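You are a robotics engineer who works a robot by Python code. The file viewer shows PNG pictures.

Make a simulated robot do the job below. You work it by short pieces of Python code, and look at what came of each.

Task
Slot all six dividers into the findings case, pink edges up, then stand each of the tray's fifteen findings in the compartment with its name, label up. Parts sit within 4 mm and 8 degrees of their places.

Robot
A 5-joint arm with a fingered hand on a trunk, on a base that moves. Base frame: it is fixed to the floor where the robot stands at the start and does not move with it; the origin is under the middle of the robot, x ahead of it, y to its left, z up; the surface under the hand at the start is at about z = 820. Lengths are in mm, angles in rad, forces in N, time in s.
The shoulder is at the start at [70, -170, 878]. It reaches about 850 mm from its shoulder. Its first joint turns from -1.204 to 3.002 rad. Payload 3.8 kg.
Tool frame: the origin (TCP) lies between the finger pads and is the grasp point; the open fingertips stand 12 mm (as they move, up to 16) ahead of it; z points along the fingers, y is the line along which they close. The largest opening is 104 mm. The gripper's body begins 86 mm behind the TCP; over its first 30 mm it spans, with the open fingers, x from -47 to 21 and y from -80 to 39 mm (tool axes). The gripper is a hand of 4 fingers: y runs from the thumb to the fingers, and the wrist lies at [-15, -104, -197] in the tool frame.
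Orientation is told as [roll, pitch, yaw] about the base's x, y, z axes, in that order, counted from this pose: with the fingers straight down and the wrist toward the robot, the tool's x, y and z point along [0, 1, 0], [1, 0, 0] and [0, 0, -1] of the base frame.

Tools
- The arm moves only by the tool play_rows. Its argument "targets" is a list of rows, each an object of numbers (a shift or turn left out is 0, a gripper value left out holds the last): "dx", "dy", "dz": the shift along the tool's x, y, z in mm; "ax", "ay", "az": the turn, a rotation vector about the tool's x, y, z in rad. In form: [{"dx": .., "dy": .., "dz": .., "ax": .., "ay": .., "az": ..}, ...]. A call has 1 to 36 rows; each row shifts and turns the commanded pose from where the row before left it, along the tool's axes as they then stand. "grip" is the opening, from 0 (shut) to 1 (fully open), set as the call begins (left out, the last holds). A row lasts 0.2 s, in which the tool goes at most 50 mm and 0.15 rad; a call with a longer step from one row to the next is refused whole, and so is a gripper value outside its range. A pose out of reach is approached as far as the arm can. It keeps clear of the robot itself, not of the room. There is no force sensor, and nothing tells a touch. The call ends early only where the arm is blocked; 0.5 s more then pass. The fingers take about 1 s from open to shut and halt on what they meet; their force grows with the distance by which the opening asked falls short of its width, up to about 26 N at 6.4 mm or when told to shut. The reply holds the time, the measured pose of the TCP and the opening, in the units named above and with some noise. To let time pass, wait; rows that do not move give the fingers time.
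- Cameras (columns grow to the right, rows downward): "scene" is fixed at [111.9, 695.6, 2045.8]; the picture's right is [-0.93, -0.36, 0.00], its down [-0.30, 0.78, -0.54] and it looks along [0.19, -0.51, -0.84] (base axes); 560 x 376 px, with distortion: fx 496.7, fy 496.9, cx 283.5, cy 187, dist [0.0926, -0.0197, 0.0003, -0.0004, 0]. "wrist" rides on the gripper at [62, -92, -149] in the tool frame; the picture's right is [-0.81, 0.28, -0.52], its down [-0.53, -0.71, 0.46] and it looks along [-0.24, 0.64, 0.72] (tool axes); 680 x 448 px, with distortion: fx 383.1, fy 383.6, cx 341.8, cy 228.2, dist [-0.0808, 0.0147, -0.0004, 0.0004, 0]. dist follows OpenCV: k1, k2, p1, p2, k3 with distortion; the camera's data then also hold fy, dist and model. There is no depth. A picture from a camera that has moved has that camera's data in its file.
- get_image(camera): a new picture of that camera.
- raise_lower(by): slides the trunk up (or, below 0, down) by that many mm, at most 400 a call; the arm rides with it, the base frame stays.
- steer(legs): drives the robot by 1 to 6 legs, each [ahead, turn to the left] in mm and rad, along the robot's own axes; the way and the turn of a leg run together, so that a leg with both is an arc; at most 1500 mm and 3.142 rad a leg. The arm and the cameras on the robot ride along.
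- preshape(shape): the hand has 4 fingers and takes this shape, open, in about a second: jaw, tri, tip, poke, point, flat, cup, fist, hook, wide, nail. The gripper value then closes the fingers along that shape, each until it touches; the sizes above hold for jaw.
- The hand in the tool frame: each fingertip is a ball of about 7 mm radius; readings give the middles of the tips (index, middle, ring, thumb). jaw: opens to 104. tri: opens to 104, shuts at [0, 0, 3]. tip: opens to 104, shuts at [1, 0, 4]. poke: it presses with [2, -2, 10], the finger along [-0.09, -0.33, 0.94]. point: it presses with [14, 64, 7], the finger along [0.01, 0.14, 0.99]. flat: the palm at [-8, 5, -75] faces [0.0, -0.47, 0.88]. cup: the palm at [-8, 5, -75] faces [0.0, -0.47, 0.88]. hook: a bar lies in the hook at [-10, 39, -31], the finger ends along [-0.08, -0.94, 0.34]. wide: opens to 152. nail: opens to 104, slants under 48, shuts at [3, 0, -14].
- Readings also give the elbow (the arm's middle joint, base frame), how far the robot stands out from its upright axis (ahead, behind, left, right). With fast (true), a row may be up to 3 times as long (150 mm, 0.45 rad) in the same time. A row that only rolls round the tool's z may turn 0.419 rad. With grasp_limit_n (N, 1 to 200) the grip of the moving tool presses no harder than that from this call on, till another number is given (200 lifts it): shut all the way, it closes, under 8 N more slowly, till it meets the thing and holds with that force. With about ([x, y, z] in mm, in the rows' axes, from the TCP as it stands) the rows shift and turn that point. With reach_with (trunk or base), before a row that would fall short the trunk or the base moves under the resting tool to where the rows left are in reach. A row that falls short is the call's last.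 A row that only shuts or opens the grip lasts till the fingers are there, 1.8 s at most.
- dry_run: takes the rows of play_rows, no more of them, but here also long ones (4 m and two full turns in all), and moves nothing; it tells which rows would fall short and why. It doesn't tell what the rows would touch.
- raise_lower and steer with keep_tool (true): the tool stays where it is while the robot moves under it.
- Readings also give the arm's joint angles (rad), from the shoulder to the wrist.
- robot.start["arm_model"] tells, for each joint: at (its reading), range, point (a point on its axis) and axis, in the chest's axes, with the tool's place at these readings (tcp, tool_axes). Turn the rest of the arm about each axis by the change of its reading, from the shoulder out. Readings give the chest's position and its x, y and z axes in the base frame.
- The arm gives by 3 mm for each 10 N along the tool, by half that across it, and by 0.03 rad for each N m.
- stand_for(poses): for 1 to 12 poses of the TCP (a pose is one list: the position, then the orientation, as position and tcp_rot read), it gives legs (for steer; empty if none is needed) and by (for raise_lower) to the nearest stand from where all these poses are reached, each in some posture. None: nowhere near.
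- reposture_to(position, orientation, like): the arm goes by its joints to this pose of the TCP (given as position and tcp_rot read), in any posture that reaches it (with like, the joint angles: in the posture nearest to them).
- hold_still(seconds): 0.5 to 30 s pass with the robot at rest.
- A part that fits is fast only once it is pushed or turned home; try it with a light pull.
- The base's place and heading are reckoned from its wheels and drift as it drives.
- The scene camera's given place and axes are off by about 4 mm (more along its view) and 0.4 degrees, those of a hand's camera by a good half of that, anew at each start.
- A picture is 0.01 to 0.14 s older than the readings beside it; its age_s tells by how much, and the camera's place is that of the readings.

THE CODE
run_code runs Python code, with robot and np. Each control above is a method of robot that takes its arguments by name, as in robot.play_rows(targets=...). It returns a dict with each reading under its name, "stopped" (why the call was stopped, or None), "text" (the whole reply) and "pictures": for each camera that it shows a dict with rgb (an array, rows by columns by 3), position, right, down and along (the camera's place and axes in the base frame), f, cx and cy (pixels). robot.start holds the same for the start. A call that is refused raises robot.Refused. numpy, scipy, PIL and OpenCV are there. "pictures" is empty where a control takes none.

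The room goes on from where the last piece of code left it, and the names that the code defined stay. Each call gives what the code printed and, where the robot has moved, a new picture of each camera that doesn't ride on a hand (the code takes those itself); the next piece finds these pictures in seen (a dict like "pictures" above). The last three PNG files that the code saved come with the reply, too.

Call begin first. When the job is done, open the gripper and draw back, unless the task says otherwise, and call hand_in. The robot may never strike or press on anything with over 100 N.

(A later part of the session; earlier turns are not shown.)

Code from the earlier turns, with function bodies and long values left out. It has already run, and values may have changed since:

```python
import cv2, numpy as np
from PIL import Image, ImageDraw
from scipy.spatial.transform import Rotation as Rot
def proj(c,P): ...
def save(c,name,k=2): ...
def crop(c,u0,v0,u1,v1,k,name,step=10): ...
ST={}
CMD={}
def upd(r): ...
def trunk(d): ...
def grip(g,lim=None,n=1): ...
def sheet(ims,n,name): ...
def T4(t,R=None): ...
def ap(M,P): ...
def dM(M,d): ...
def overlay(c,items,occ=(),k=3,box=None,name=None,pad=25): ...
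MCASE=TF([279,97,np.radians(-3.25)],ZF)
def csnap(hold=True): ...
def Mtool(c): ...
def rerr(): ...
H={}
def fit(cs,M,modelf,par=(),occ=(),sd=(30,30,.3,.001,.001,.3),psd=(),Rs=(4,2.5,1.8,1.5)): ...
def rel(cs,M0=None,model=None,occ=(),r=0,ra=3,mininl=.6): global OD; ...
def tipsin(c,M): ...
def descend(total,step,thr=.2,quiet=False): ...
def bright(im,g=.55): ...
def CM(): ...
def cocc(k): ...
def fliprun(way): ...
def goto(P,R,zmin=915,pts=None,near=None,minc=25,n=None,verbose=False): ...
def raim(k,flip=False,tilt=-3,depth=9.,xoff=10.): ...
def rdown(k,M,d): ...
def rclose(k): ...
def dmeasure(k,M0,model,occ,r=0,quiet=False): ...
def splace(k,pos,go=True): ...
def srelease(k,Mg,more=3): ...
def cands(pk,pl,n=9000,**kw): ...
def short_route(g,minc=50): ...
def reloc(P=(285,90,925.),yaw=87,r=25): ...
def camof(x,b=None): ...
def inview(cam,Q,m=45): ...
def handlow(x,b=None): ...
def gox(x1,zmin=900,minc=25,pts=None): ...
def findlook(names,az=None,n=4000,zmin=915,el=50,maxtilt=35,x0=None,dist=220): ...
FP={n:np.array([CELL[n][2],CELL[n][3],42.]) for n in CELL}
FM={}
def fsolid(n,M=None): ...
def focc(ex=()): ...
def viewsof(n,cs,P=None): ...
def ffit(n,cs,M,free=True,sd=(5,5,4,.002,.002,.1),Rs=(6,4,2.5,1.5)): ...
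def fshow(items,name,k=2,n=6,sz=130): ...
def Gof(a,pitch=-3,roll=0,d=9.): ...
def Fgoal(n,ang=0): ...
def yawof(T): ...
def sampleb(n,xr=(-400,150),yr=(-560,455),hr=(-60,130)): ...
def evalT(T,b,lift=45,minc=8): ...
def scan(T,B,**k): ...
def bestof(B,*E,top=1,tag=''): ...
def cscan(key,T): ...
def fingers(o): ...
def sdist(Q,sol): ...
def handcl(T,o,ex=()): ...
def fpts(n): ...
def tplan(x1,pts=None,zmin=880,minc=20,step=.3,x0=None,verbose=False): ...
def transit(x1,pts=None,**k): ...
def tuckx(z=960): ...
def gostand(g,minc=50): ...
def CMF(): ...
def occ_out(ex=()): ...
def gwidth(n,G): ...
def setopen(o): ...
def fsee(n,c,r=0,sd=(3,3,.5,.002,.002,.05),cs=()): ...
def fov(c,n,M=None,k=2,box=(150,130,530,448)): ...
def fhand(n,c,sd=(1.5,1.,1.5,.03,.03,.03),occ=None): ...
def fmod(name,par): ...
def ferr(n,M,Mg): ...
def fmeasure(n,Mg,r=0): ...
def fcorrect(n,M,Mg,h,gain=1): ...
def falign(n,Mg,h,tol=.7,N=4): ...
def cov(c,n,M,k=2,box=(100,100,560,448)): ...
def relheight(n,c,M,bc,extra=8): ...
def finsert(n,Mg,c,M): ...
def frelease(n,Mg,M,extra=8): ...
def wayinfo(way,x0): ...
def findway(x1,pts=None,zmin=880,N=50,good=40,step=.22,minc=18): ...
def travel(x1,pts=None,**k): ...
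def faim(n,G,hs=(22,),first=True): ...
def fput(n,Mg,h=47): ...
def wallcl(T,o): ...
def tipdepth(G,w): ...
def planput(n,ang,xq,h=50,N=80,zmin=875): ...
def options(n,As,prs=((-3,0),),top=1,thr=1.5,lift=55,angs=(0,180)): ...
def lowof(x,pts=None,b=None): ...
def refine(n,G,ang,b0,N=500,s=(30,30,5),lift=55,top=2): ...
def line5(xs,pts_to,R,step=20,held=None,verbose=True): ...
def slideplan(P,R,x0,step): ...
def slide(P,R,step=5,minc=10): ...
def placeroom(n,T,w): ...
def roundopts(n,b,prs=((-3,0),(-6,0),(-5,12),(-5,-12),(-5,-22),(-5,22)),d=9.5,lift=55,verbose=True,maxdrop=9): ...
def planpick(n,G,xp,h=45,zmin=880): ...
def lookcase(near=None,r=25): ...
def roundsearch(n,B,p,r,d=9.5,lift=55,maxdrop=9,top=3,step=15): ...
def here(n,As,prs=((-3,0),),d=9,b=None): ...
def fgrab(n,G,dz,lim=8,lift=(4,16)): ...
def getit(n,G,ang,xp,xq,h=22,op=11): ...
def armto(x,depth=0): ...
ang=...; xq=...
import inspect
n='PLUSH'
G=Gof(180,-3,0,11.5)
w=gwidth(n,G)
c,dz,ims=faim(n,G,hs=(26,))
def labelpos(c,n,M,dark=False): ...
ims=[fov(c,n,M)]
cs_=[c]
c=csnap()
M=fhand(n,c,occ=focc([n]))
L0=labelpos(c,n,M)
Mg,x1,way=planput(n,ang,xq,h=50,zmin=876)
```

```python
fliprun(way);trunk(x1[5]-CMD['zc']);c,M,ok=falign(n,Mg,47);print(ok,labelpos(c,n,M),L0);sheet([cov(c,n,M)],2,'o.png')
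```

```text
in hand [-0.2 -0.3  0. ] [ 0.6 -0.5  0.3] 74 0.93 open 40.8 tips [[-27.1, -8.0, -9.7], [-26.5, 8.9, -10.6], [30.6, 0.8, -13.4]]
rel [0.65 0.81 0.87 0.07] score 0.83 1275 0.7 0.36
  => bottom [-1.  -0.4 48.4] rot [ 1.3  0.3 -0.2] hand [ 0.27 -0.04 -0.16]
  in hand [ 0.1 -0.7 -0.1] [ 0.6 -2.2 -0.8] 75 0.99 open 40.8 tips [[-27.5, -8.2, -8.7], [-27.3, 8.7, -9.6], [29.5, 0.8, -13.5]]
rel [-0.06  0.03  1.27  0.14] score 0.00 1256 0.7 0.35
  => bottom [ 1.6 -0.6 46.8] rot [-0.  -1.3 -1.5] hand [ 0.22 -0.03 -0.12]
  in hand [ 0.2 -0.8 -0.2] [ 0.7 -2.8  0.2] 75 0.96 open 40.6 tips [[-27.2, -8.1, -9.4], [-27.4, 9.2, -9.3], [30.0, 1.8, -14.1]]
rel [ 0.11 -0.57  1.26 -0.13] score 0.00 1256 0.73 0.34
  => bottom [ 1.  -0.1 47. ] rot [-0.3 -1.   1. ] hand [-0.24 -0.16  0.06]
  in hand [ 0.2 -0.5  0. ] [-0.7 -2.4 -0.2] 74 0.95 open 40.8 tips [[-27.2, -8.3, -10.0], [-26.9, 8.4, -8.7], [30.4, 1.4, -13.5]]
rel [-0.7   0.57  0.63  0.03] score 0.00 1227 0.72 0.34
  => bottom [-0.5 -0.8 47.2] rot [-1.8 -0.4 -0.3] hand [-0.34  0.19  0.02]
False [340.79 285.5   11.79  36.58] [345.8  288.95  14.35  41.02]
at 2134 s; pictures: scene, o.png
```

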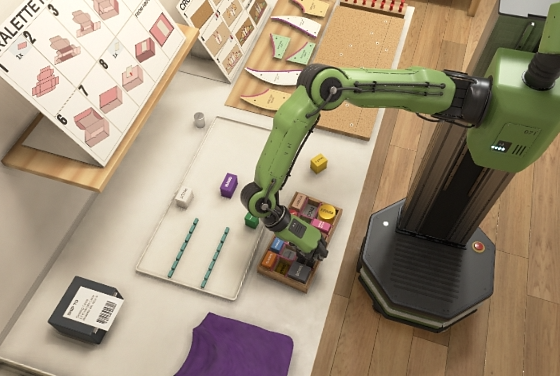

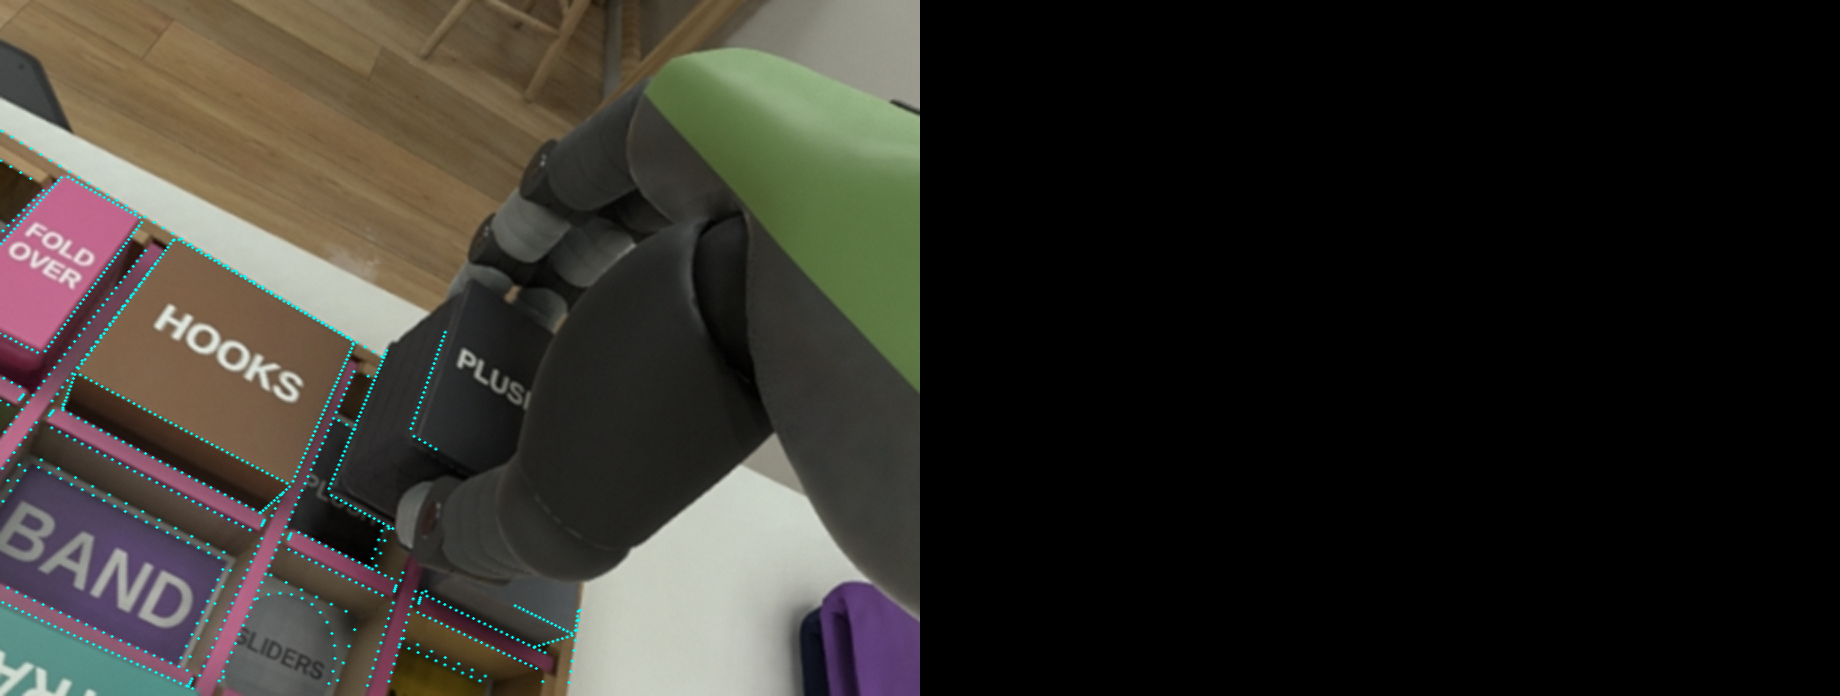

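```python
def shift(c0,c1,box,r=8):
    g=lambda c:cv2.resize(c['rgb'].astype(np.float32).mean(2),None,fx=4,fy=4,interpolation=cv2.INTER_CUBIC)
    x0,y0,x1_,y1=[4*v for v in box];T=g(c0)[y0:y1,x0:x1_];S=g(c1)[y0-4*r:y1+4*r,x0-4*r:x1_+4*r];R=cv2.matchTemplate(S,T,cv2.TM_CCOEFF_NORMED);_,mx,_,loc=cv2.minMaxLoc(R);return (np.array(loc)/4-r),round(mx,3)
print(shift(cs_[-1],c,(322,268,342,294)),shift(cs_[-1],c,(342,280,360,302)))
c0=cs_[-1];M0,_,inf=fit([c0],Mtool(c0)@np.linalg.inv(G),fmod(n,FP[n]),occ=focc([n]),sd=(.7,.7,.7,.01,.01,.01),Rs=(5,3,2,1.5));Mt0=np.linalg.inv(Mtool(c0))@M0;E=G@Mt0;print(E[:3,3].round(1),np.degrees(Rot.from_matrix(E[:3,:3]).as_rotvec()).round(1),inf['inl'])
H['Mt']=Mt0;M=Mtool(c)@Mt0;print(ferr(n,M,Mg))
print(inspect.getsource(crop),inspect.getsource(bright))
sheet([overlay(c,[(M,fmod(n,FP[n]))],occ=[],k=5,box=(230,210,400,390))],1,'o.png')
```

```text
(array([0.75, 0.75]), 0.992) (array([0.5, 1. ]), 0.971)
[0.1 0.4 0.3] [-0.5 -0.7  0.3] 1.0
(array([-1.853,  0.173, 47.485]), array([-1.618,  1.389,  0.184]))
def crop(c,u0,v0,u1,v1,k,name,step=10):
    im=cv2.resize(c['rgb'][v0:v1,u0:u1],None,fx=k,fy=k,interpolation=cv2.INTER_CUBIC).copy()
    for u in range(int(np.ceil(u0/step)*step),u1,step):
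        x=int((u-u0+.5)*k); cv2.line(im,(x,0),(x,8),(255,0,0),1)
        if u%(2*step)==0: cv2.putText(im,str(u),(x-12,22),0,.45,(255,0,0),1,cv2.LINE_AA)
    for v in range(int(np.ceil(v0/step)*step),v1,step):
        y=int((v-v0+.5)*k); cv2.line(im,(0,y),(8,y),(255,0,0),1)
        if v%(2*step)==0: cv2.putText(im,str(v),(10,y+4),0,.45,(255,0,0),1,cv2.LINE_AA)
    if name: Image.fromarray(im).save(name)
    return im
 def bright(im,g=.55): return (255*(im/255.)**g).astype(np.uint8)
at 2134 s; pictures: o.png
```

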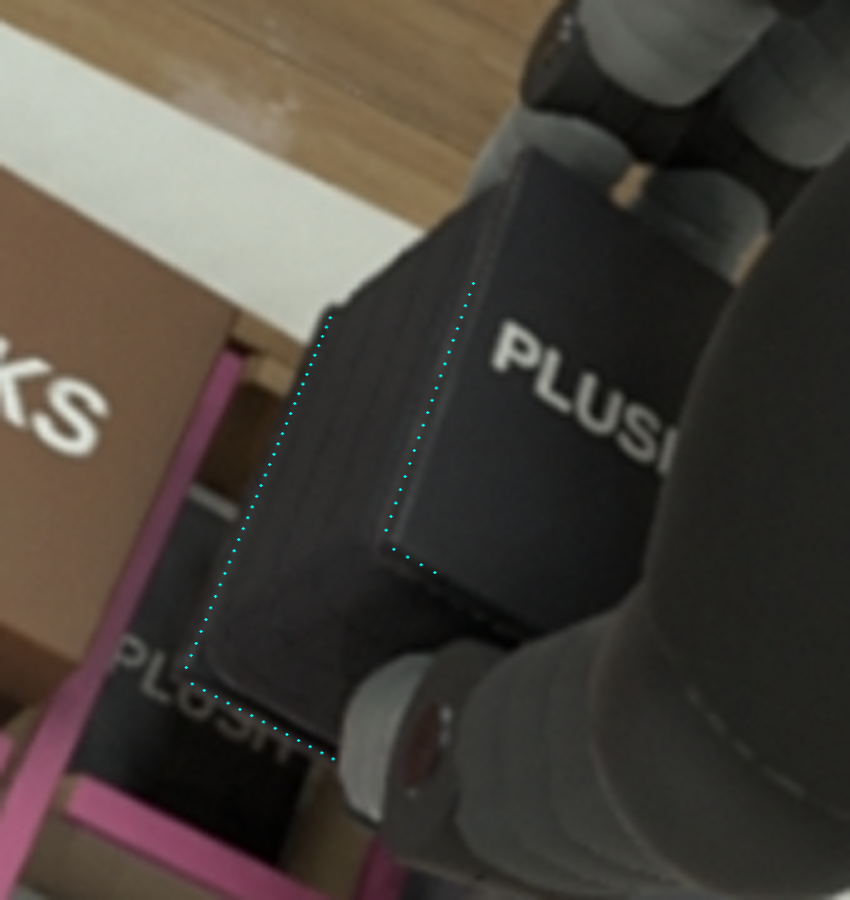

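```python
def fhand(n,c,sd=(1.5,1.,1.5,.03,.03,.03),occ=None):
    M0=H['Mt']
    if H.get('anchor') is not None: M0=H['anchor'];sd=(.12,.12,.12,.002,.002,.002)
    M,_,inf=fit([c],Mtool(c)@M0,fmod(n,FP[n]),occ=(focc([n])+cocc('')) if occ is None else occ,sd=sd,Rs=(5,3,2,1.5) if H.get('anchor') is None else (2,1.5))
    Mt=np.linalg.inv(Mtool(c))@M;E=H['G']@Mt
    print('  in hand',E[:3,3].round(1),np.degrees(Rot.from_matrix(E[:3,:3]).as_rotvec()).round(1),inf['n'],inf['inl'],'open',ST['opening'],'tips',tipsin(c,M)[[0,1,3]].tolist(),'' if H.get('ref') is None else shift(H['ref'][0],c,H['ref'][1]))
    H['Mt']=Mt;H['inl']=inf['inl'];return M
H['anchor']=Mt0;H['ref']=(c0,(322,268,352,300))
c,M,ok=falign(n,Mg,47,tol=.8);print(ok);sheet([cov(c,n,M)],2,'o.png')
```

```text
in hand [-0.   0.3  0.4] [-0.6 -0.6  0.3] 72 0.33 open 40.8 tips [[-26.7, -8.9, -11.2], [-27.2, 9.0, -10.6], [31.1, 0.3, -12.8]] (array([1.  , 0.75]), 0.971)
rel [ 0.06  0.04  0.67 -0.01] score 0.85 1231 0.72 0.35
  => bottom [-2.   0.1 47.5] rot [-1.7  1.4  0.2] hand [-0.34  0.14  0.02]
  in hand [-0.   0.2  0.3] [-0.6 -0.6  0.3] 72 0.53 open 40.9 tips [[-26.7, -8.7, -11.1], [-27.1, 9.2, -10.6], [30.8, 1.0, -14.1]] (array([1.25, 1.  ]), 0.975)
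rel [ 0.17 -0.08  1.05  0.01] score 0.00 1280 0.7 0.36
  => bottom [ 0.7  0.1 47.2] rot [ 0.2 -0.5  0.2] hand [-0.06 -0.25 -0.07]
True
at 2137 s; pictures: scene, o.png
```

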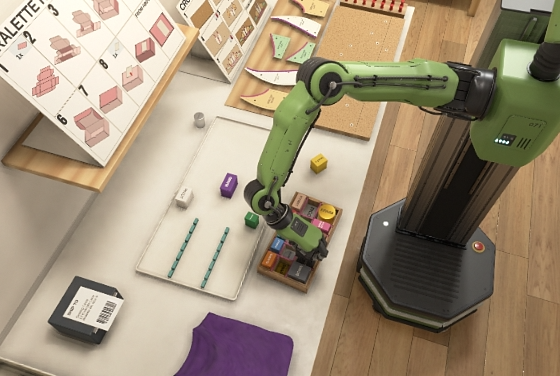

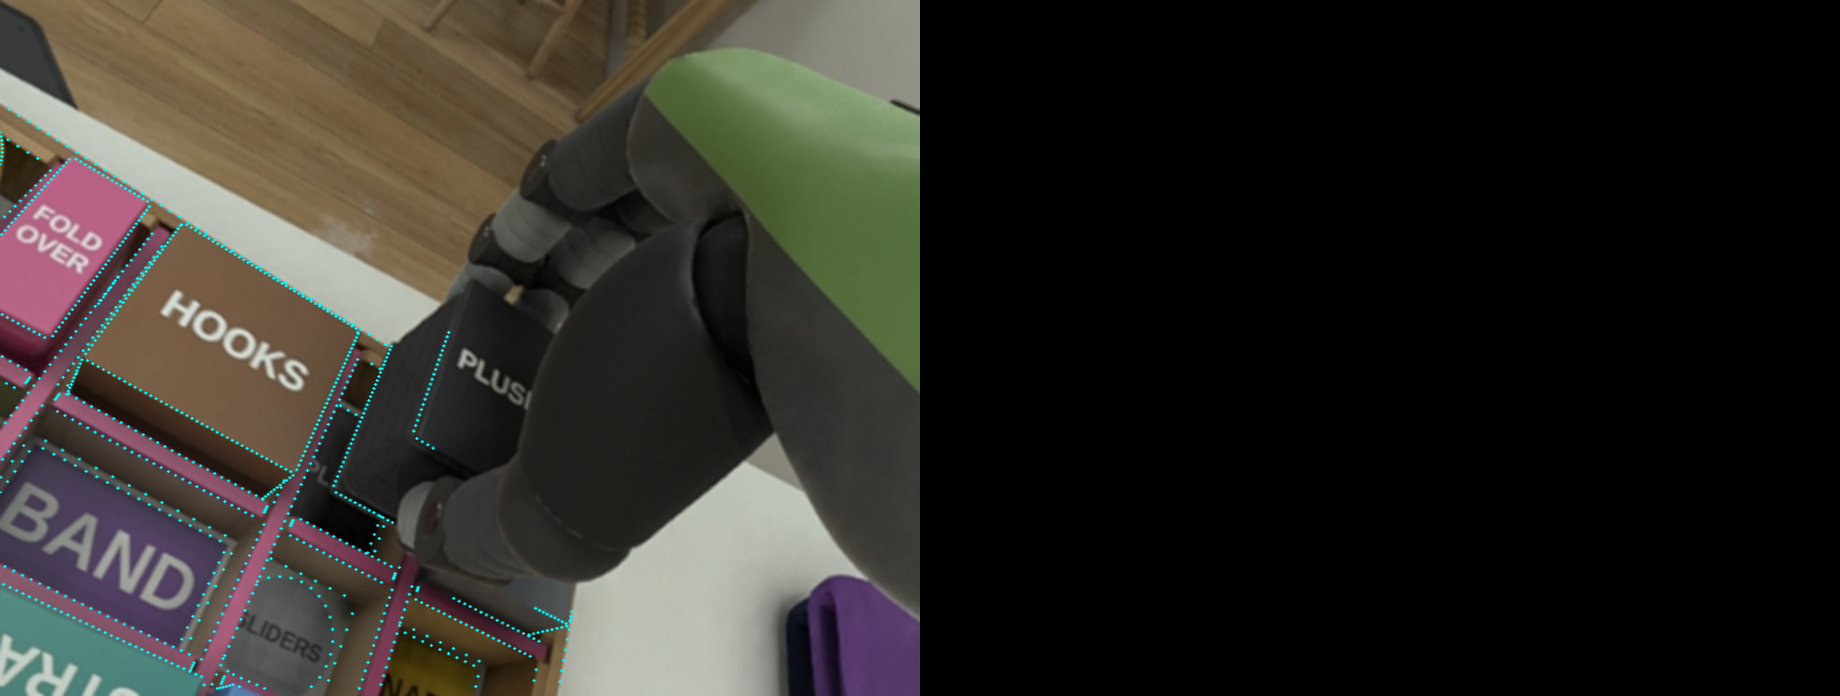

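```python
c,M,ok=finsert(n,Mg,c,M);print(ok);sheet([cov(c,n,M)],2,'o.png')
```

```text
release height 9.2
  in hand [-0.   0.4  0.4] [-0.6 -0.6  0.3] 72 0.51 open 40.9 tips [[-26.7, -8.9, -11.2], [-27.1, 9.0, -10.7], [30.8, 0.8, -14.1]] (array([1.25, 1.  ]), 0.974)
rel [ 0.29 -0.57  0.66 -0.02] score 0.00 1221 0.73 0.32
  => bottom [ 0.7  0.2 30.9] rot [ 0.3 -0.5  0.1] hand [-0.17 -0.24 -0.07]
  in hand [0.1 0.4 0.3] [-0.6 -0.7  0.4] 73 0.51 open 40.1 tips [[-26.9, -8.9, -11.1], [-27.3, 9.0, -10.6], [31.0, 1.0, -13.6]] (array([0.25, 0.  ]), 0.981)
rel [ 0.3   0.02  0.37 -0.07] score 0.00 1183 0.69 0.43
  => bottom [ 0.8  0.7 23.7] rot [ 0.2 -0.8  0.2] hand [-0.01 -0.53 -0.25]
  in hand [0.1 0.4 0.3] [-0.6 -0.7  0.3] 60 0.4 open 40.6 tips [[-27.8, -9.6, -10.6], [-28.4, 9.5, -12.3], [29.6, -0.4, -13.0]] (array([ 2.75, -5.75]), 0.969)
rel [ 0.69 -0.25 -0.08 -0.06] score 0.00 1167 0.69 0.42
  => bottom [-0.7  1.7 19.3] rot [ 0.1 -0.9  0.3] hand [-0.08 -0.76 -0.13]
blocked?
False
at 2141 s; pictures: scene, o.png
```

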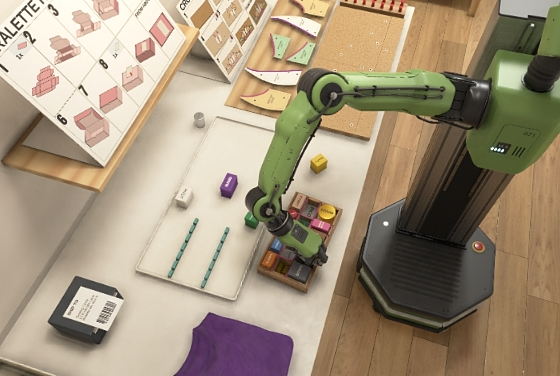

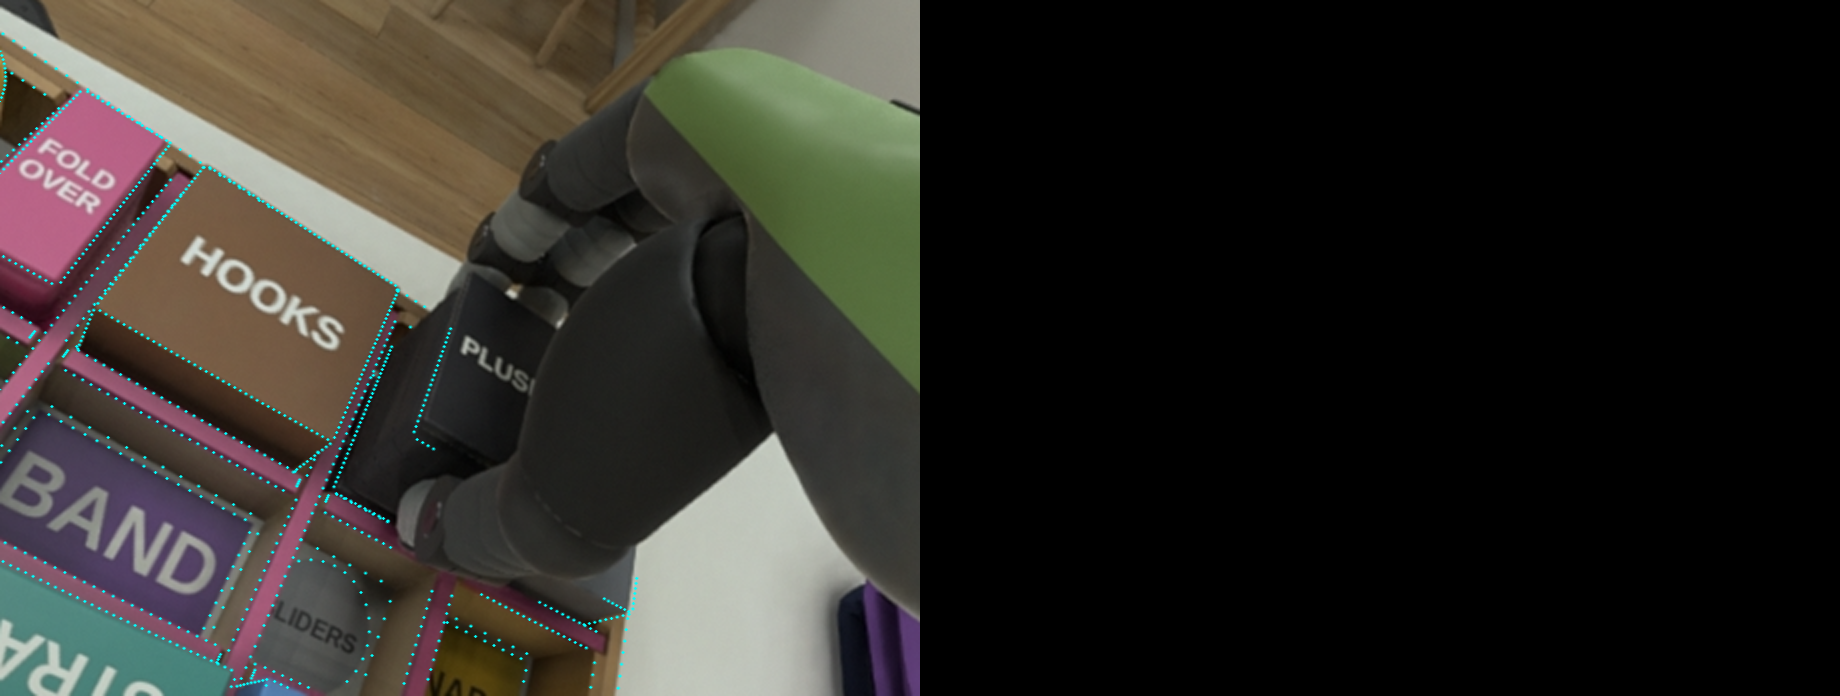

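```python
cb=c;trunk(12);trunk(22);c=csnap();H['anchor']=None;H['Mt']=Mt0
print(shift(c0,c,(322,268,352,300),r=12))
sheet([bright(crop(cb,230,210,400,390,5,None),.5),bright(crop(c,230,210,400,390,5,None),.5)],2,'o.png')
```

```text
(array([ 1., -2.]), 0.973)
at 2143 s; pictures: scene, o.png
```

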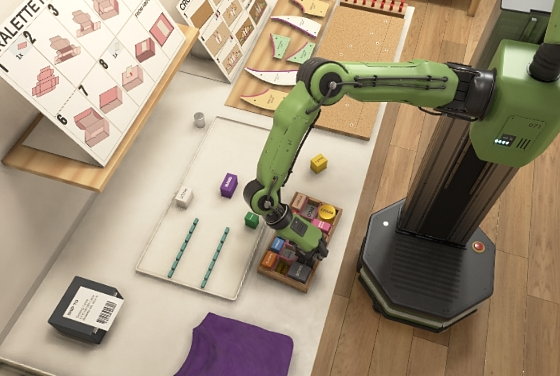

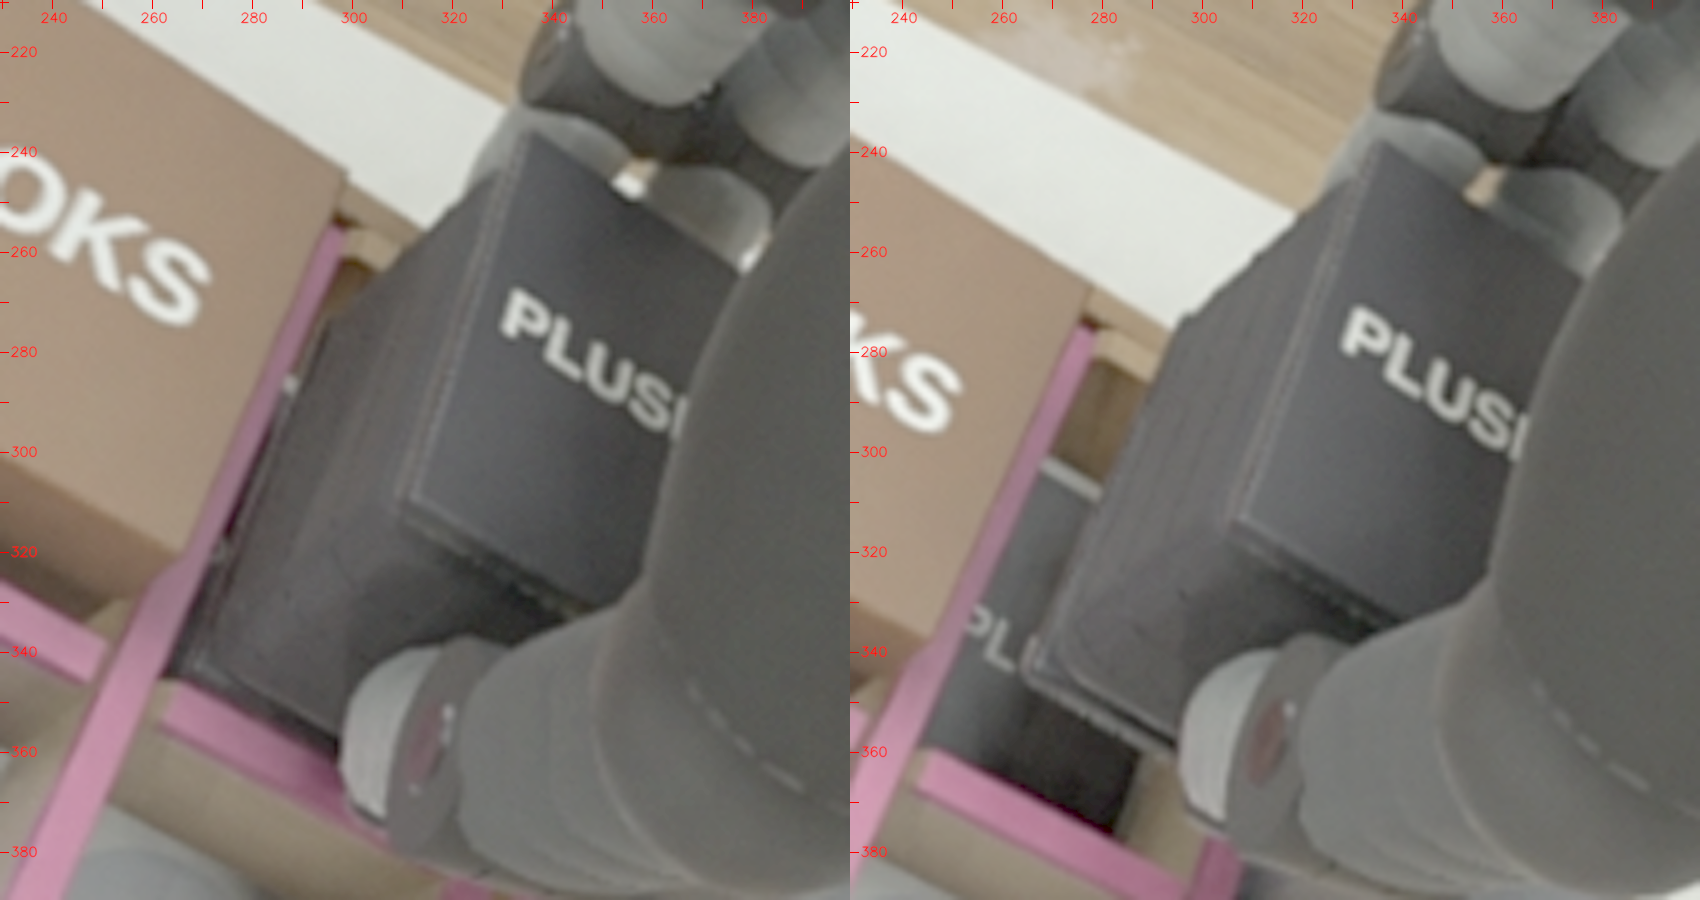

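```python
def avgsnap(k=5):
    cs=[csnap(hold=(i==0)) for i in range(k)];c=cs[-1];c['rgb']=np.round(np.mean([x['rgb'].astype(float) for x in cs],0)).astype(np.uint8);return c
ca=avgsnap(6);print(ca.keys())
cbr=dict(ca);cbr['rgb']=bright(ca['rgb'],.5)
for k_ in list(cbr):
    if k_ not in ca or k_ in('lab','gray','g','F'): print(k_)
Image.fromarray(np.clip((crop(ca,255,225,385,375,7,None).astype(float)-15)*3.2,0,255).astype(np.uint8)).save('a.png')
w_,l_,h_=FP[n];V=np.array([[w_/2,-l_/2,0],[-w_/2,-l_/2,0],[w_/2,-l_/2,-h_],[-w_/2,-l_/2,-h_],[-w_/2,l_/2,0]]);print(proj(ca,ap(Mtool(ca)@Mt0,V)).round(1))
```

```text
dict_keys(['position', 'right', 'down', 'along', 'f', 'cx', 'cy', 'fy', 'dist', 'model', 'age_s', 'rgb', 'tcp', 'Rt', 'tips', 'q', 'cmdP', 'cmdR', 'p', 'R'])
[[305.9 318. ]
 [334.3 237.4]
 [265.9 345.2]
 [296.2 271.5]
 [383.2 269.5]]
at 2144 s; pictures: scene, a.png
```

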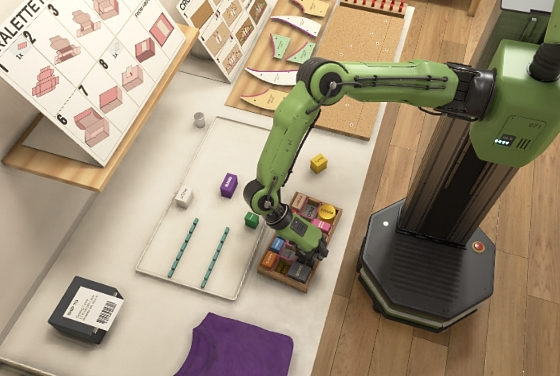

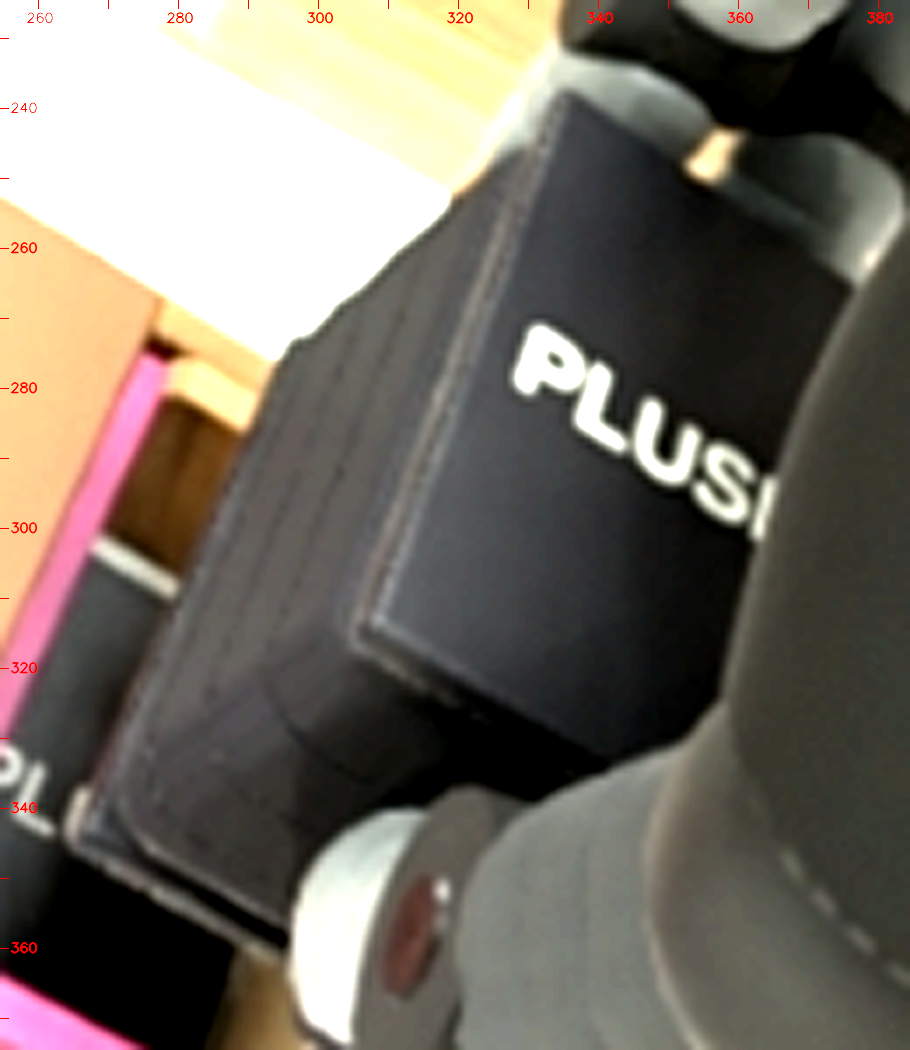

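```python
from scipy.optimize import least_squares
def pnp(c,M0,pts,lines=(),sd=(1,.7,1.2,.03,.04,.03)):
    sd=np.array(sd)
    def res(x):
        M=dM(M0,x);r=[(proj(c,ap(M,p))[0]-uv)/.7 for p,uv in pts]
        for a,b,uv in lines:
            A,B=proj(c,ap(M,[a,b]));t=(B-A)/np.linalg.norm(B-A);r.append([(t[0]*(uv[1]-A[1])-t[1]*(uv[0]-A[0]))/.7])
        return np.r_[np.concatenate(r),x/sd]
    s=least_squares(res,np.zeros(6));print((s.fun[:-6]*.7).round(1));return dM(M0,s.x)
pts=[(V[0],(307.6,312.8)),(V[1],(335.5,237.1)),(V[2],(263.9,345.6)),(V[3],(294.9,273.8))]
lines=[(V[1],V[4],(375.9,265.2)),(V[0],[w_/2,l_/2,0],(338.8,331.9)),(V[2],[w_/2,l_/2,-h_],(294.5,360.9))]
M=pnp(ca,Mtool(ca)@Mt0,pts,lines);Mt1=np.linalg.inv(Mtool(ca))@M;E=G@Mt1;print(E[:3,3].round(1),np.degrees(Rot.from_matrix(E[:3,:3]).as_rotvec()).round(1),tipsin(ca,M)[[0,1,3]])
c=rel([ca],MCASE,CMF(),occ_out([n])+[fsolid(n,M)],r=0,ra=1,mininl=.5)[0];print(ferr(n,Mtool(c)@Mt1,Mg),ferr(n,Mtool(c)@Mt0,Mg))
```

```text
[ 0.1  0.2 -0.5 -0.1  0.8 -0.7  0.2 -0.3 -0.1 -0.1 -0.9]
[-0.6  0.3  1. ] [-1.1 -4.  -1.2] [[-26.8  -8.8 -10.2]
 [-26.7   8.5  -9.8]
 [ 30.4   0.6 -16. ]]
rel [-1.5   0.75  0.94 -0.08] score 0.00 1279 0.65 0.4
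(array([ 2.125, -0.202, 49.637]), array([-0.555, -3.525, -1.121])) (array([ 0.427,  0.433, 48.851]), array([ 0.04 , -0.221,  0.383]))
at 2144 s; pictures: none, as the robot has not moved
```

```python
H['anchor']=Mt1;H['Mt']=Mt1;H['ref']=(ca,(322,268,352,300))
Mg2=Mg@T4([-.6,0,0])
c,M,ok=falign(n,Mg2,47,tol=.7);print(ok)
if ok:
    bc,rv=ferr(n,M,Mg2);trunk(29-bc[2]);c,M,bc,rv=fmeasure(n,Mg)
ca2=avgsnap(4)
sheet([np.clip((crop(ca2,245,225,385,385,5,None).astype(float)-15)*3,0,255).astype(np.uint8),overlay(c,[(M,fmod(n,FP[n])),(MCASE,CMF())],occ=occ_out([n])+[fsolid(n,M)],k=5,box=(245,225,385,385))],2,'o.png')
```

```text
in hand [-0.5  0.3  1. ] [-1.1 -4.  -1.1] 71 0.66 open 40.7 tips [[-26.9, -8.8, -10.1], [-26.7, 8.5, -9.7], [30.3, 0.5, -16.0]] (array([0.25, 0.25]), 0.997)
rel [0.04 0.05 0.98 0.  ] score 0.85 1277 0.64 0.4
  => bottom [ 2.8 -0.1 49.6] rot [-0.5 -3.5 -1.1] hand [-0.28 -0.12 -0.  ]
  in hand [-0.6  0.4  1.1] [-1.1 -4.  -1.1] 72 0.61 open 40.6 tips [[-26.8, -9.0, -10.2], [-26.6, 8.3, -9.8], [30.5, 1.3, -15.6]] (array([0.75, 0.5 ]), 0.993)
rel [0.05 0.48 1.15 0.03] score 0.00 1227 0.69 0.38
  => bottom [ 0.3 -0.5 47. ] rot [-0.5  0.  -0.2] hand [-0.09  0.06 -0.3 ]
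True
  in hand [-0.4  0.3  1. ] [-1.1 -4.  -1.1] 72 0.53 open 40.6 tips [[-27.0, -8.8, -10.1], [-26.8, 8.5, -9.7], [30.4, 1.5, -15.5]] (array([0.75, 0.5 ]), 0.993)
rel [ 1.07 -0.23  0.95 -0.02] score 0.00 1152 0.71 0.38
  => bottom [-0.6 -0.7 29. ] rot [-0.5 -0.2 -0.3] hand [ 0.02 -0.29 -0.32]
at 2149 s; pictures: scene, o.png
```

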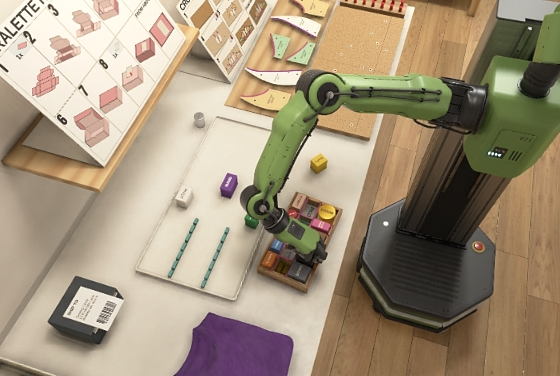

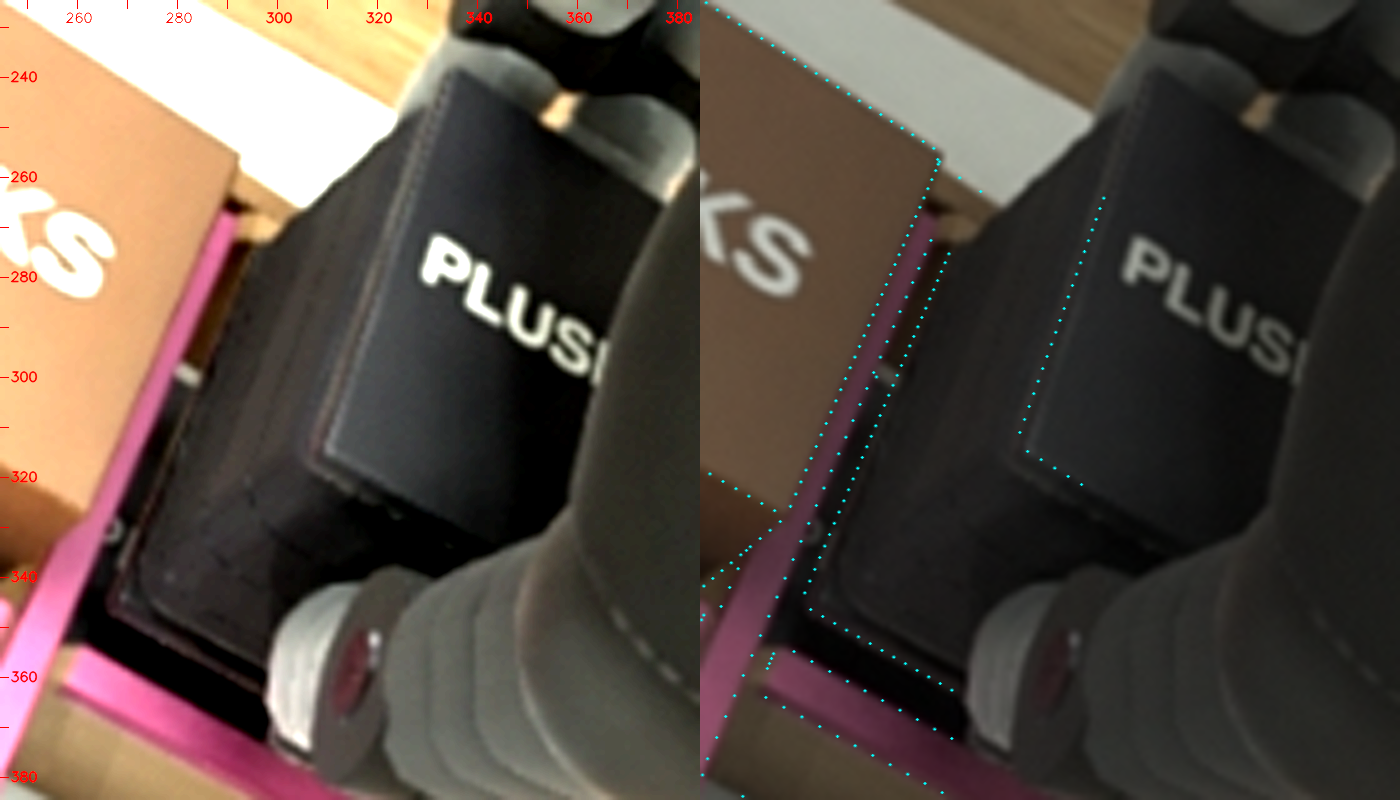

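```python
def sink(n,Mg,c,M,step=4,extra=8,thr=1.8):
    bc,rv=ferr(n,M,Mg);room=relheight(n,c,M,bc,extra);hrel=bc[2]-room;print(' release height %.1f'%hrel);h=bc[2];cr=c;box=H['ref'][1]
    while h>hrel+.3:
        s=min(step if h>21 else 2*step,h-hrel);trunk(-s);h-=s;c,M,bc,rv=fmeasure(n,Mg);sh,q=shift(cr,c,box)
        if np.abs(sh).max()>thr or bc[2]-h>2: print('blocked?',sh,bc[2],h);return c,M,False
    return c,M,True
c,M,ok=sink(n,Mg,c,M);print(ok);sheet([bright(cov(c,n,M),.7)],2,'o.png')
```

```text
release height 11.5
  in hand [-0.4  0.4  1. ] [-1.1 -4.  -1.1] 72 0.47 open 40.6 tips [[-27.0, -8.9, -10.1], [-26.8, 8.4, -9.7], [30.4, 1.4, -15.6]] (array([0.75, 0.5 ]), 0.993)
rel [-0.2  -0.23  0.88  0.  ] score 0.00 1151 0.69 0.41
  => bottom [-0.3 -0.5 24.9] rot [-0.5  0.  -0.2] hand [-0.09 -0.06 -0.36]
  in hand [-0.5  0.3  1. ] [-1.1 -4.  -1.1] 73 0.75 open 40.6 tips [[-26.9, -8.8, -10.1], [-26.7, 8.5, -9.7], [30.4, 1.5, -15.6]] (array([0.75, 0.5 ]), 0.993)
rel [-0.49  0.4   1.26  0.12] score 0.00 1145 0.71 0.38
  => bottom [-0.5 -0.7 20.8] rot [-0.6 -0.  -0.3] hand [-0.09 -0.11 -0.19]
  in hand [-0.5  0.3  1. ] [-1.1 -4.  -1.1] 26 0.42 open 40.6 tips [[-26.9, -8.8, -10.2], [-26.7, 8.5, -9.8], [30.5, 1.5, -15.6]] (array([0.75, 0.5 ]), 0.993)
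rel [ 0.18 -0.9   0.89  0.03] score 0.00 1144 0.7 0.37
  => bottom [-0.4 -0.5 16.9] rot [-0.5 -0.1 -0.4] hand [-0.04 -0.23 -0.31]
  in hand [-0.5  0.3  1. ] [-1.1 -4.  -1.1] 26 0.31 open 40.6 tips [[-26.9, -8.8, -10.2], [-26.7, 8.5, -9.8], [30.5, 1.5, -15.6]] (array([0.75, 0.5 ]), 0.993)
rel [-0.21  0.6   1.18  0.01] score 0.00 1133 0.69 0.38
  => bottom [-0.8 -0.5 11.4] rot [-0.5  0.1 -0.4] hand [-0.26  0.06 -0.23]
True
at 2154 s; pictures: scene, o.png
```

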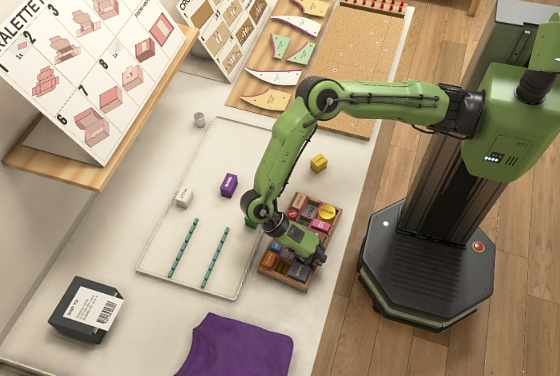

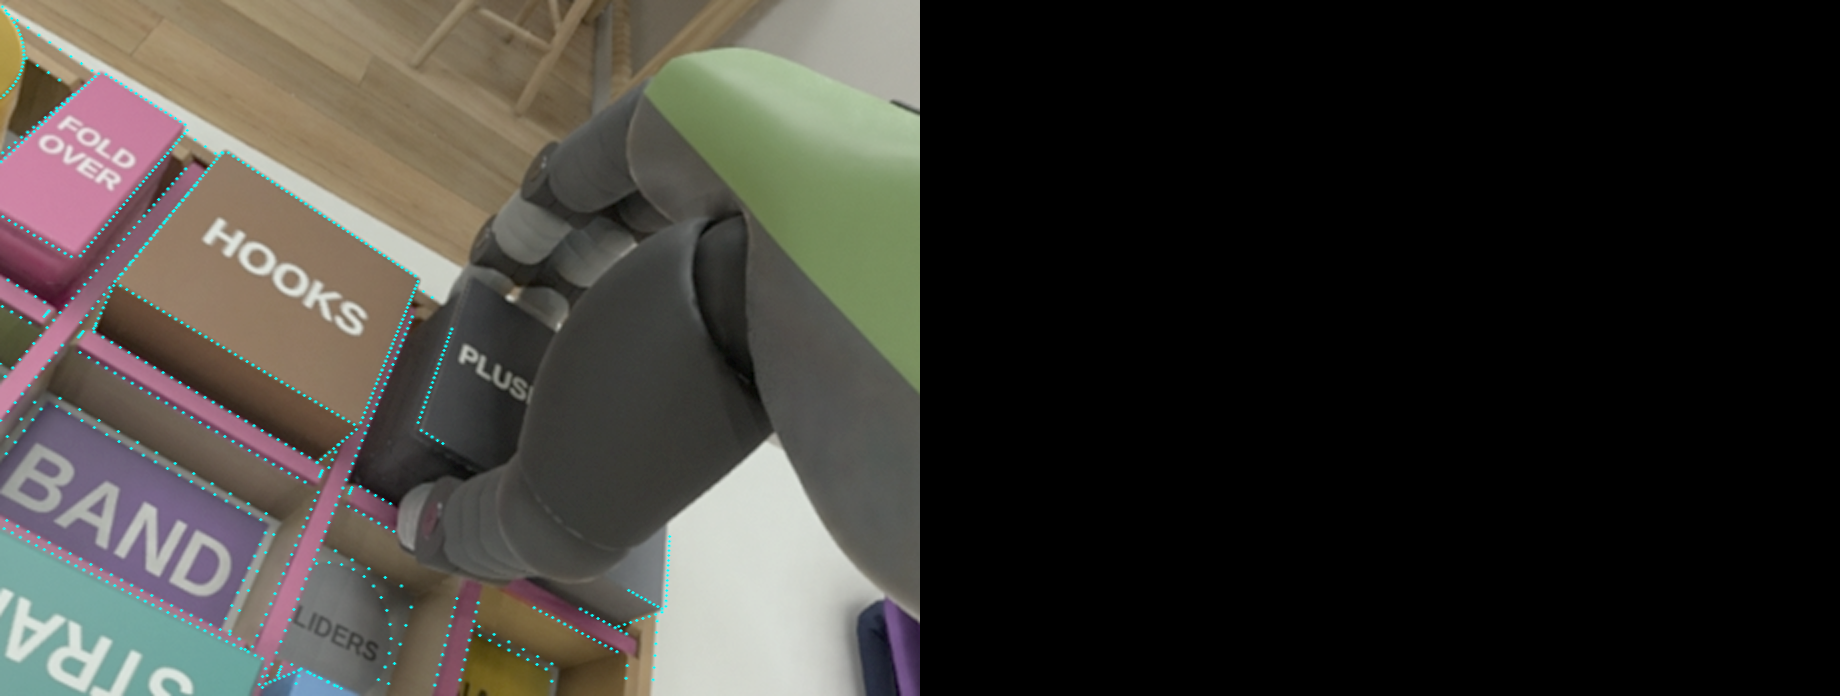

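```python
c,M=frelease(n,Mg,M,extra=9);H['anchor']=None;H['ref']=None;ims=[bright(cov(c,n,M),.7)];trunk(18);c=csnap();save(c,'a.png');sheet(ims,2,'o.png')
```

```text
released 54.2 [ 34.3  34.7 -34.9]
rel [ 0.13  0.52  1.08 -0.09] score 0.00 1176 0.73 0.31
 sits [ 0.3 -0.3  0.5] [0.1 1.2 1.4] 0.79 68
at 2160 s; pictures: scene, a.png, o.png
```

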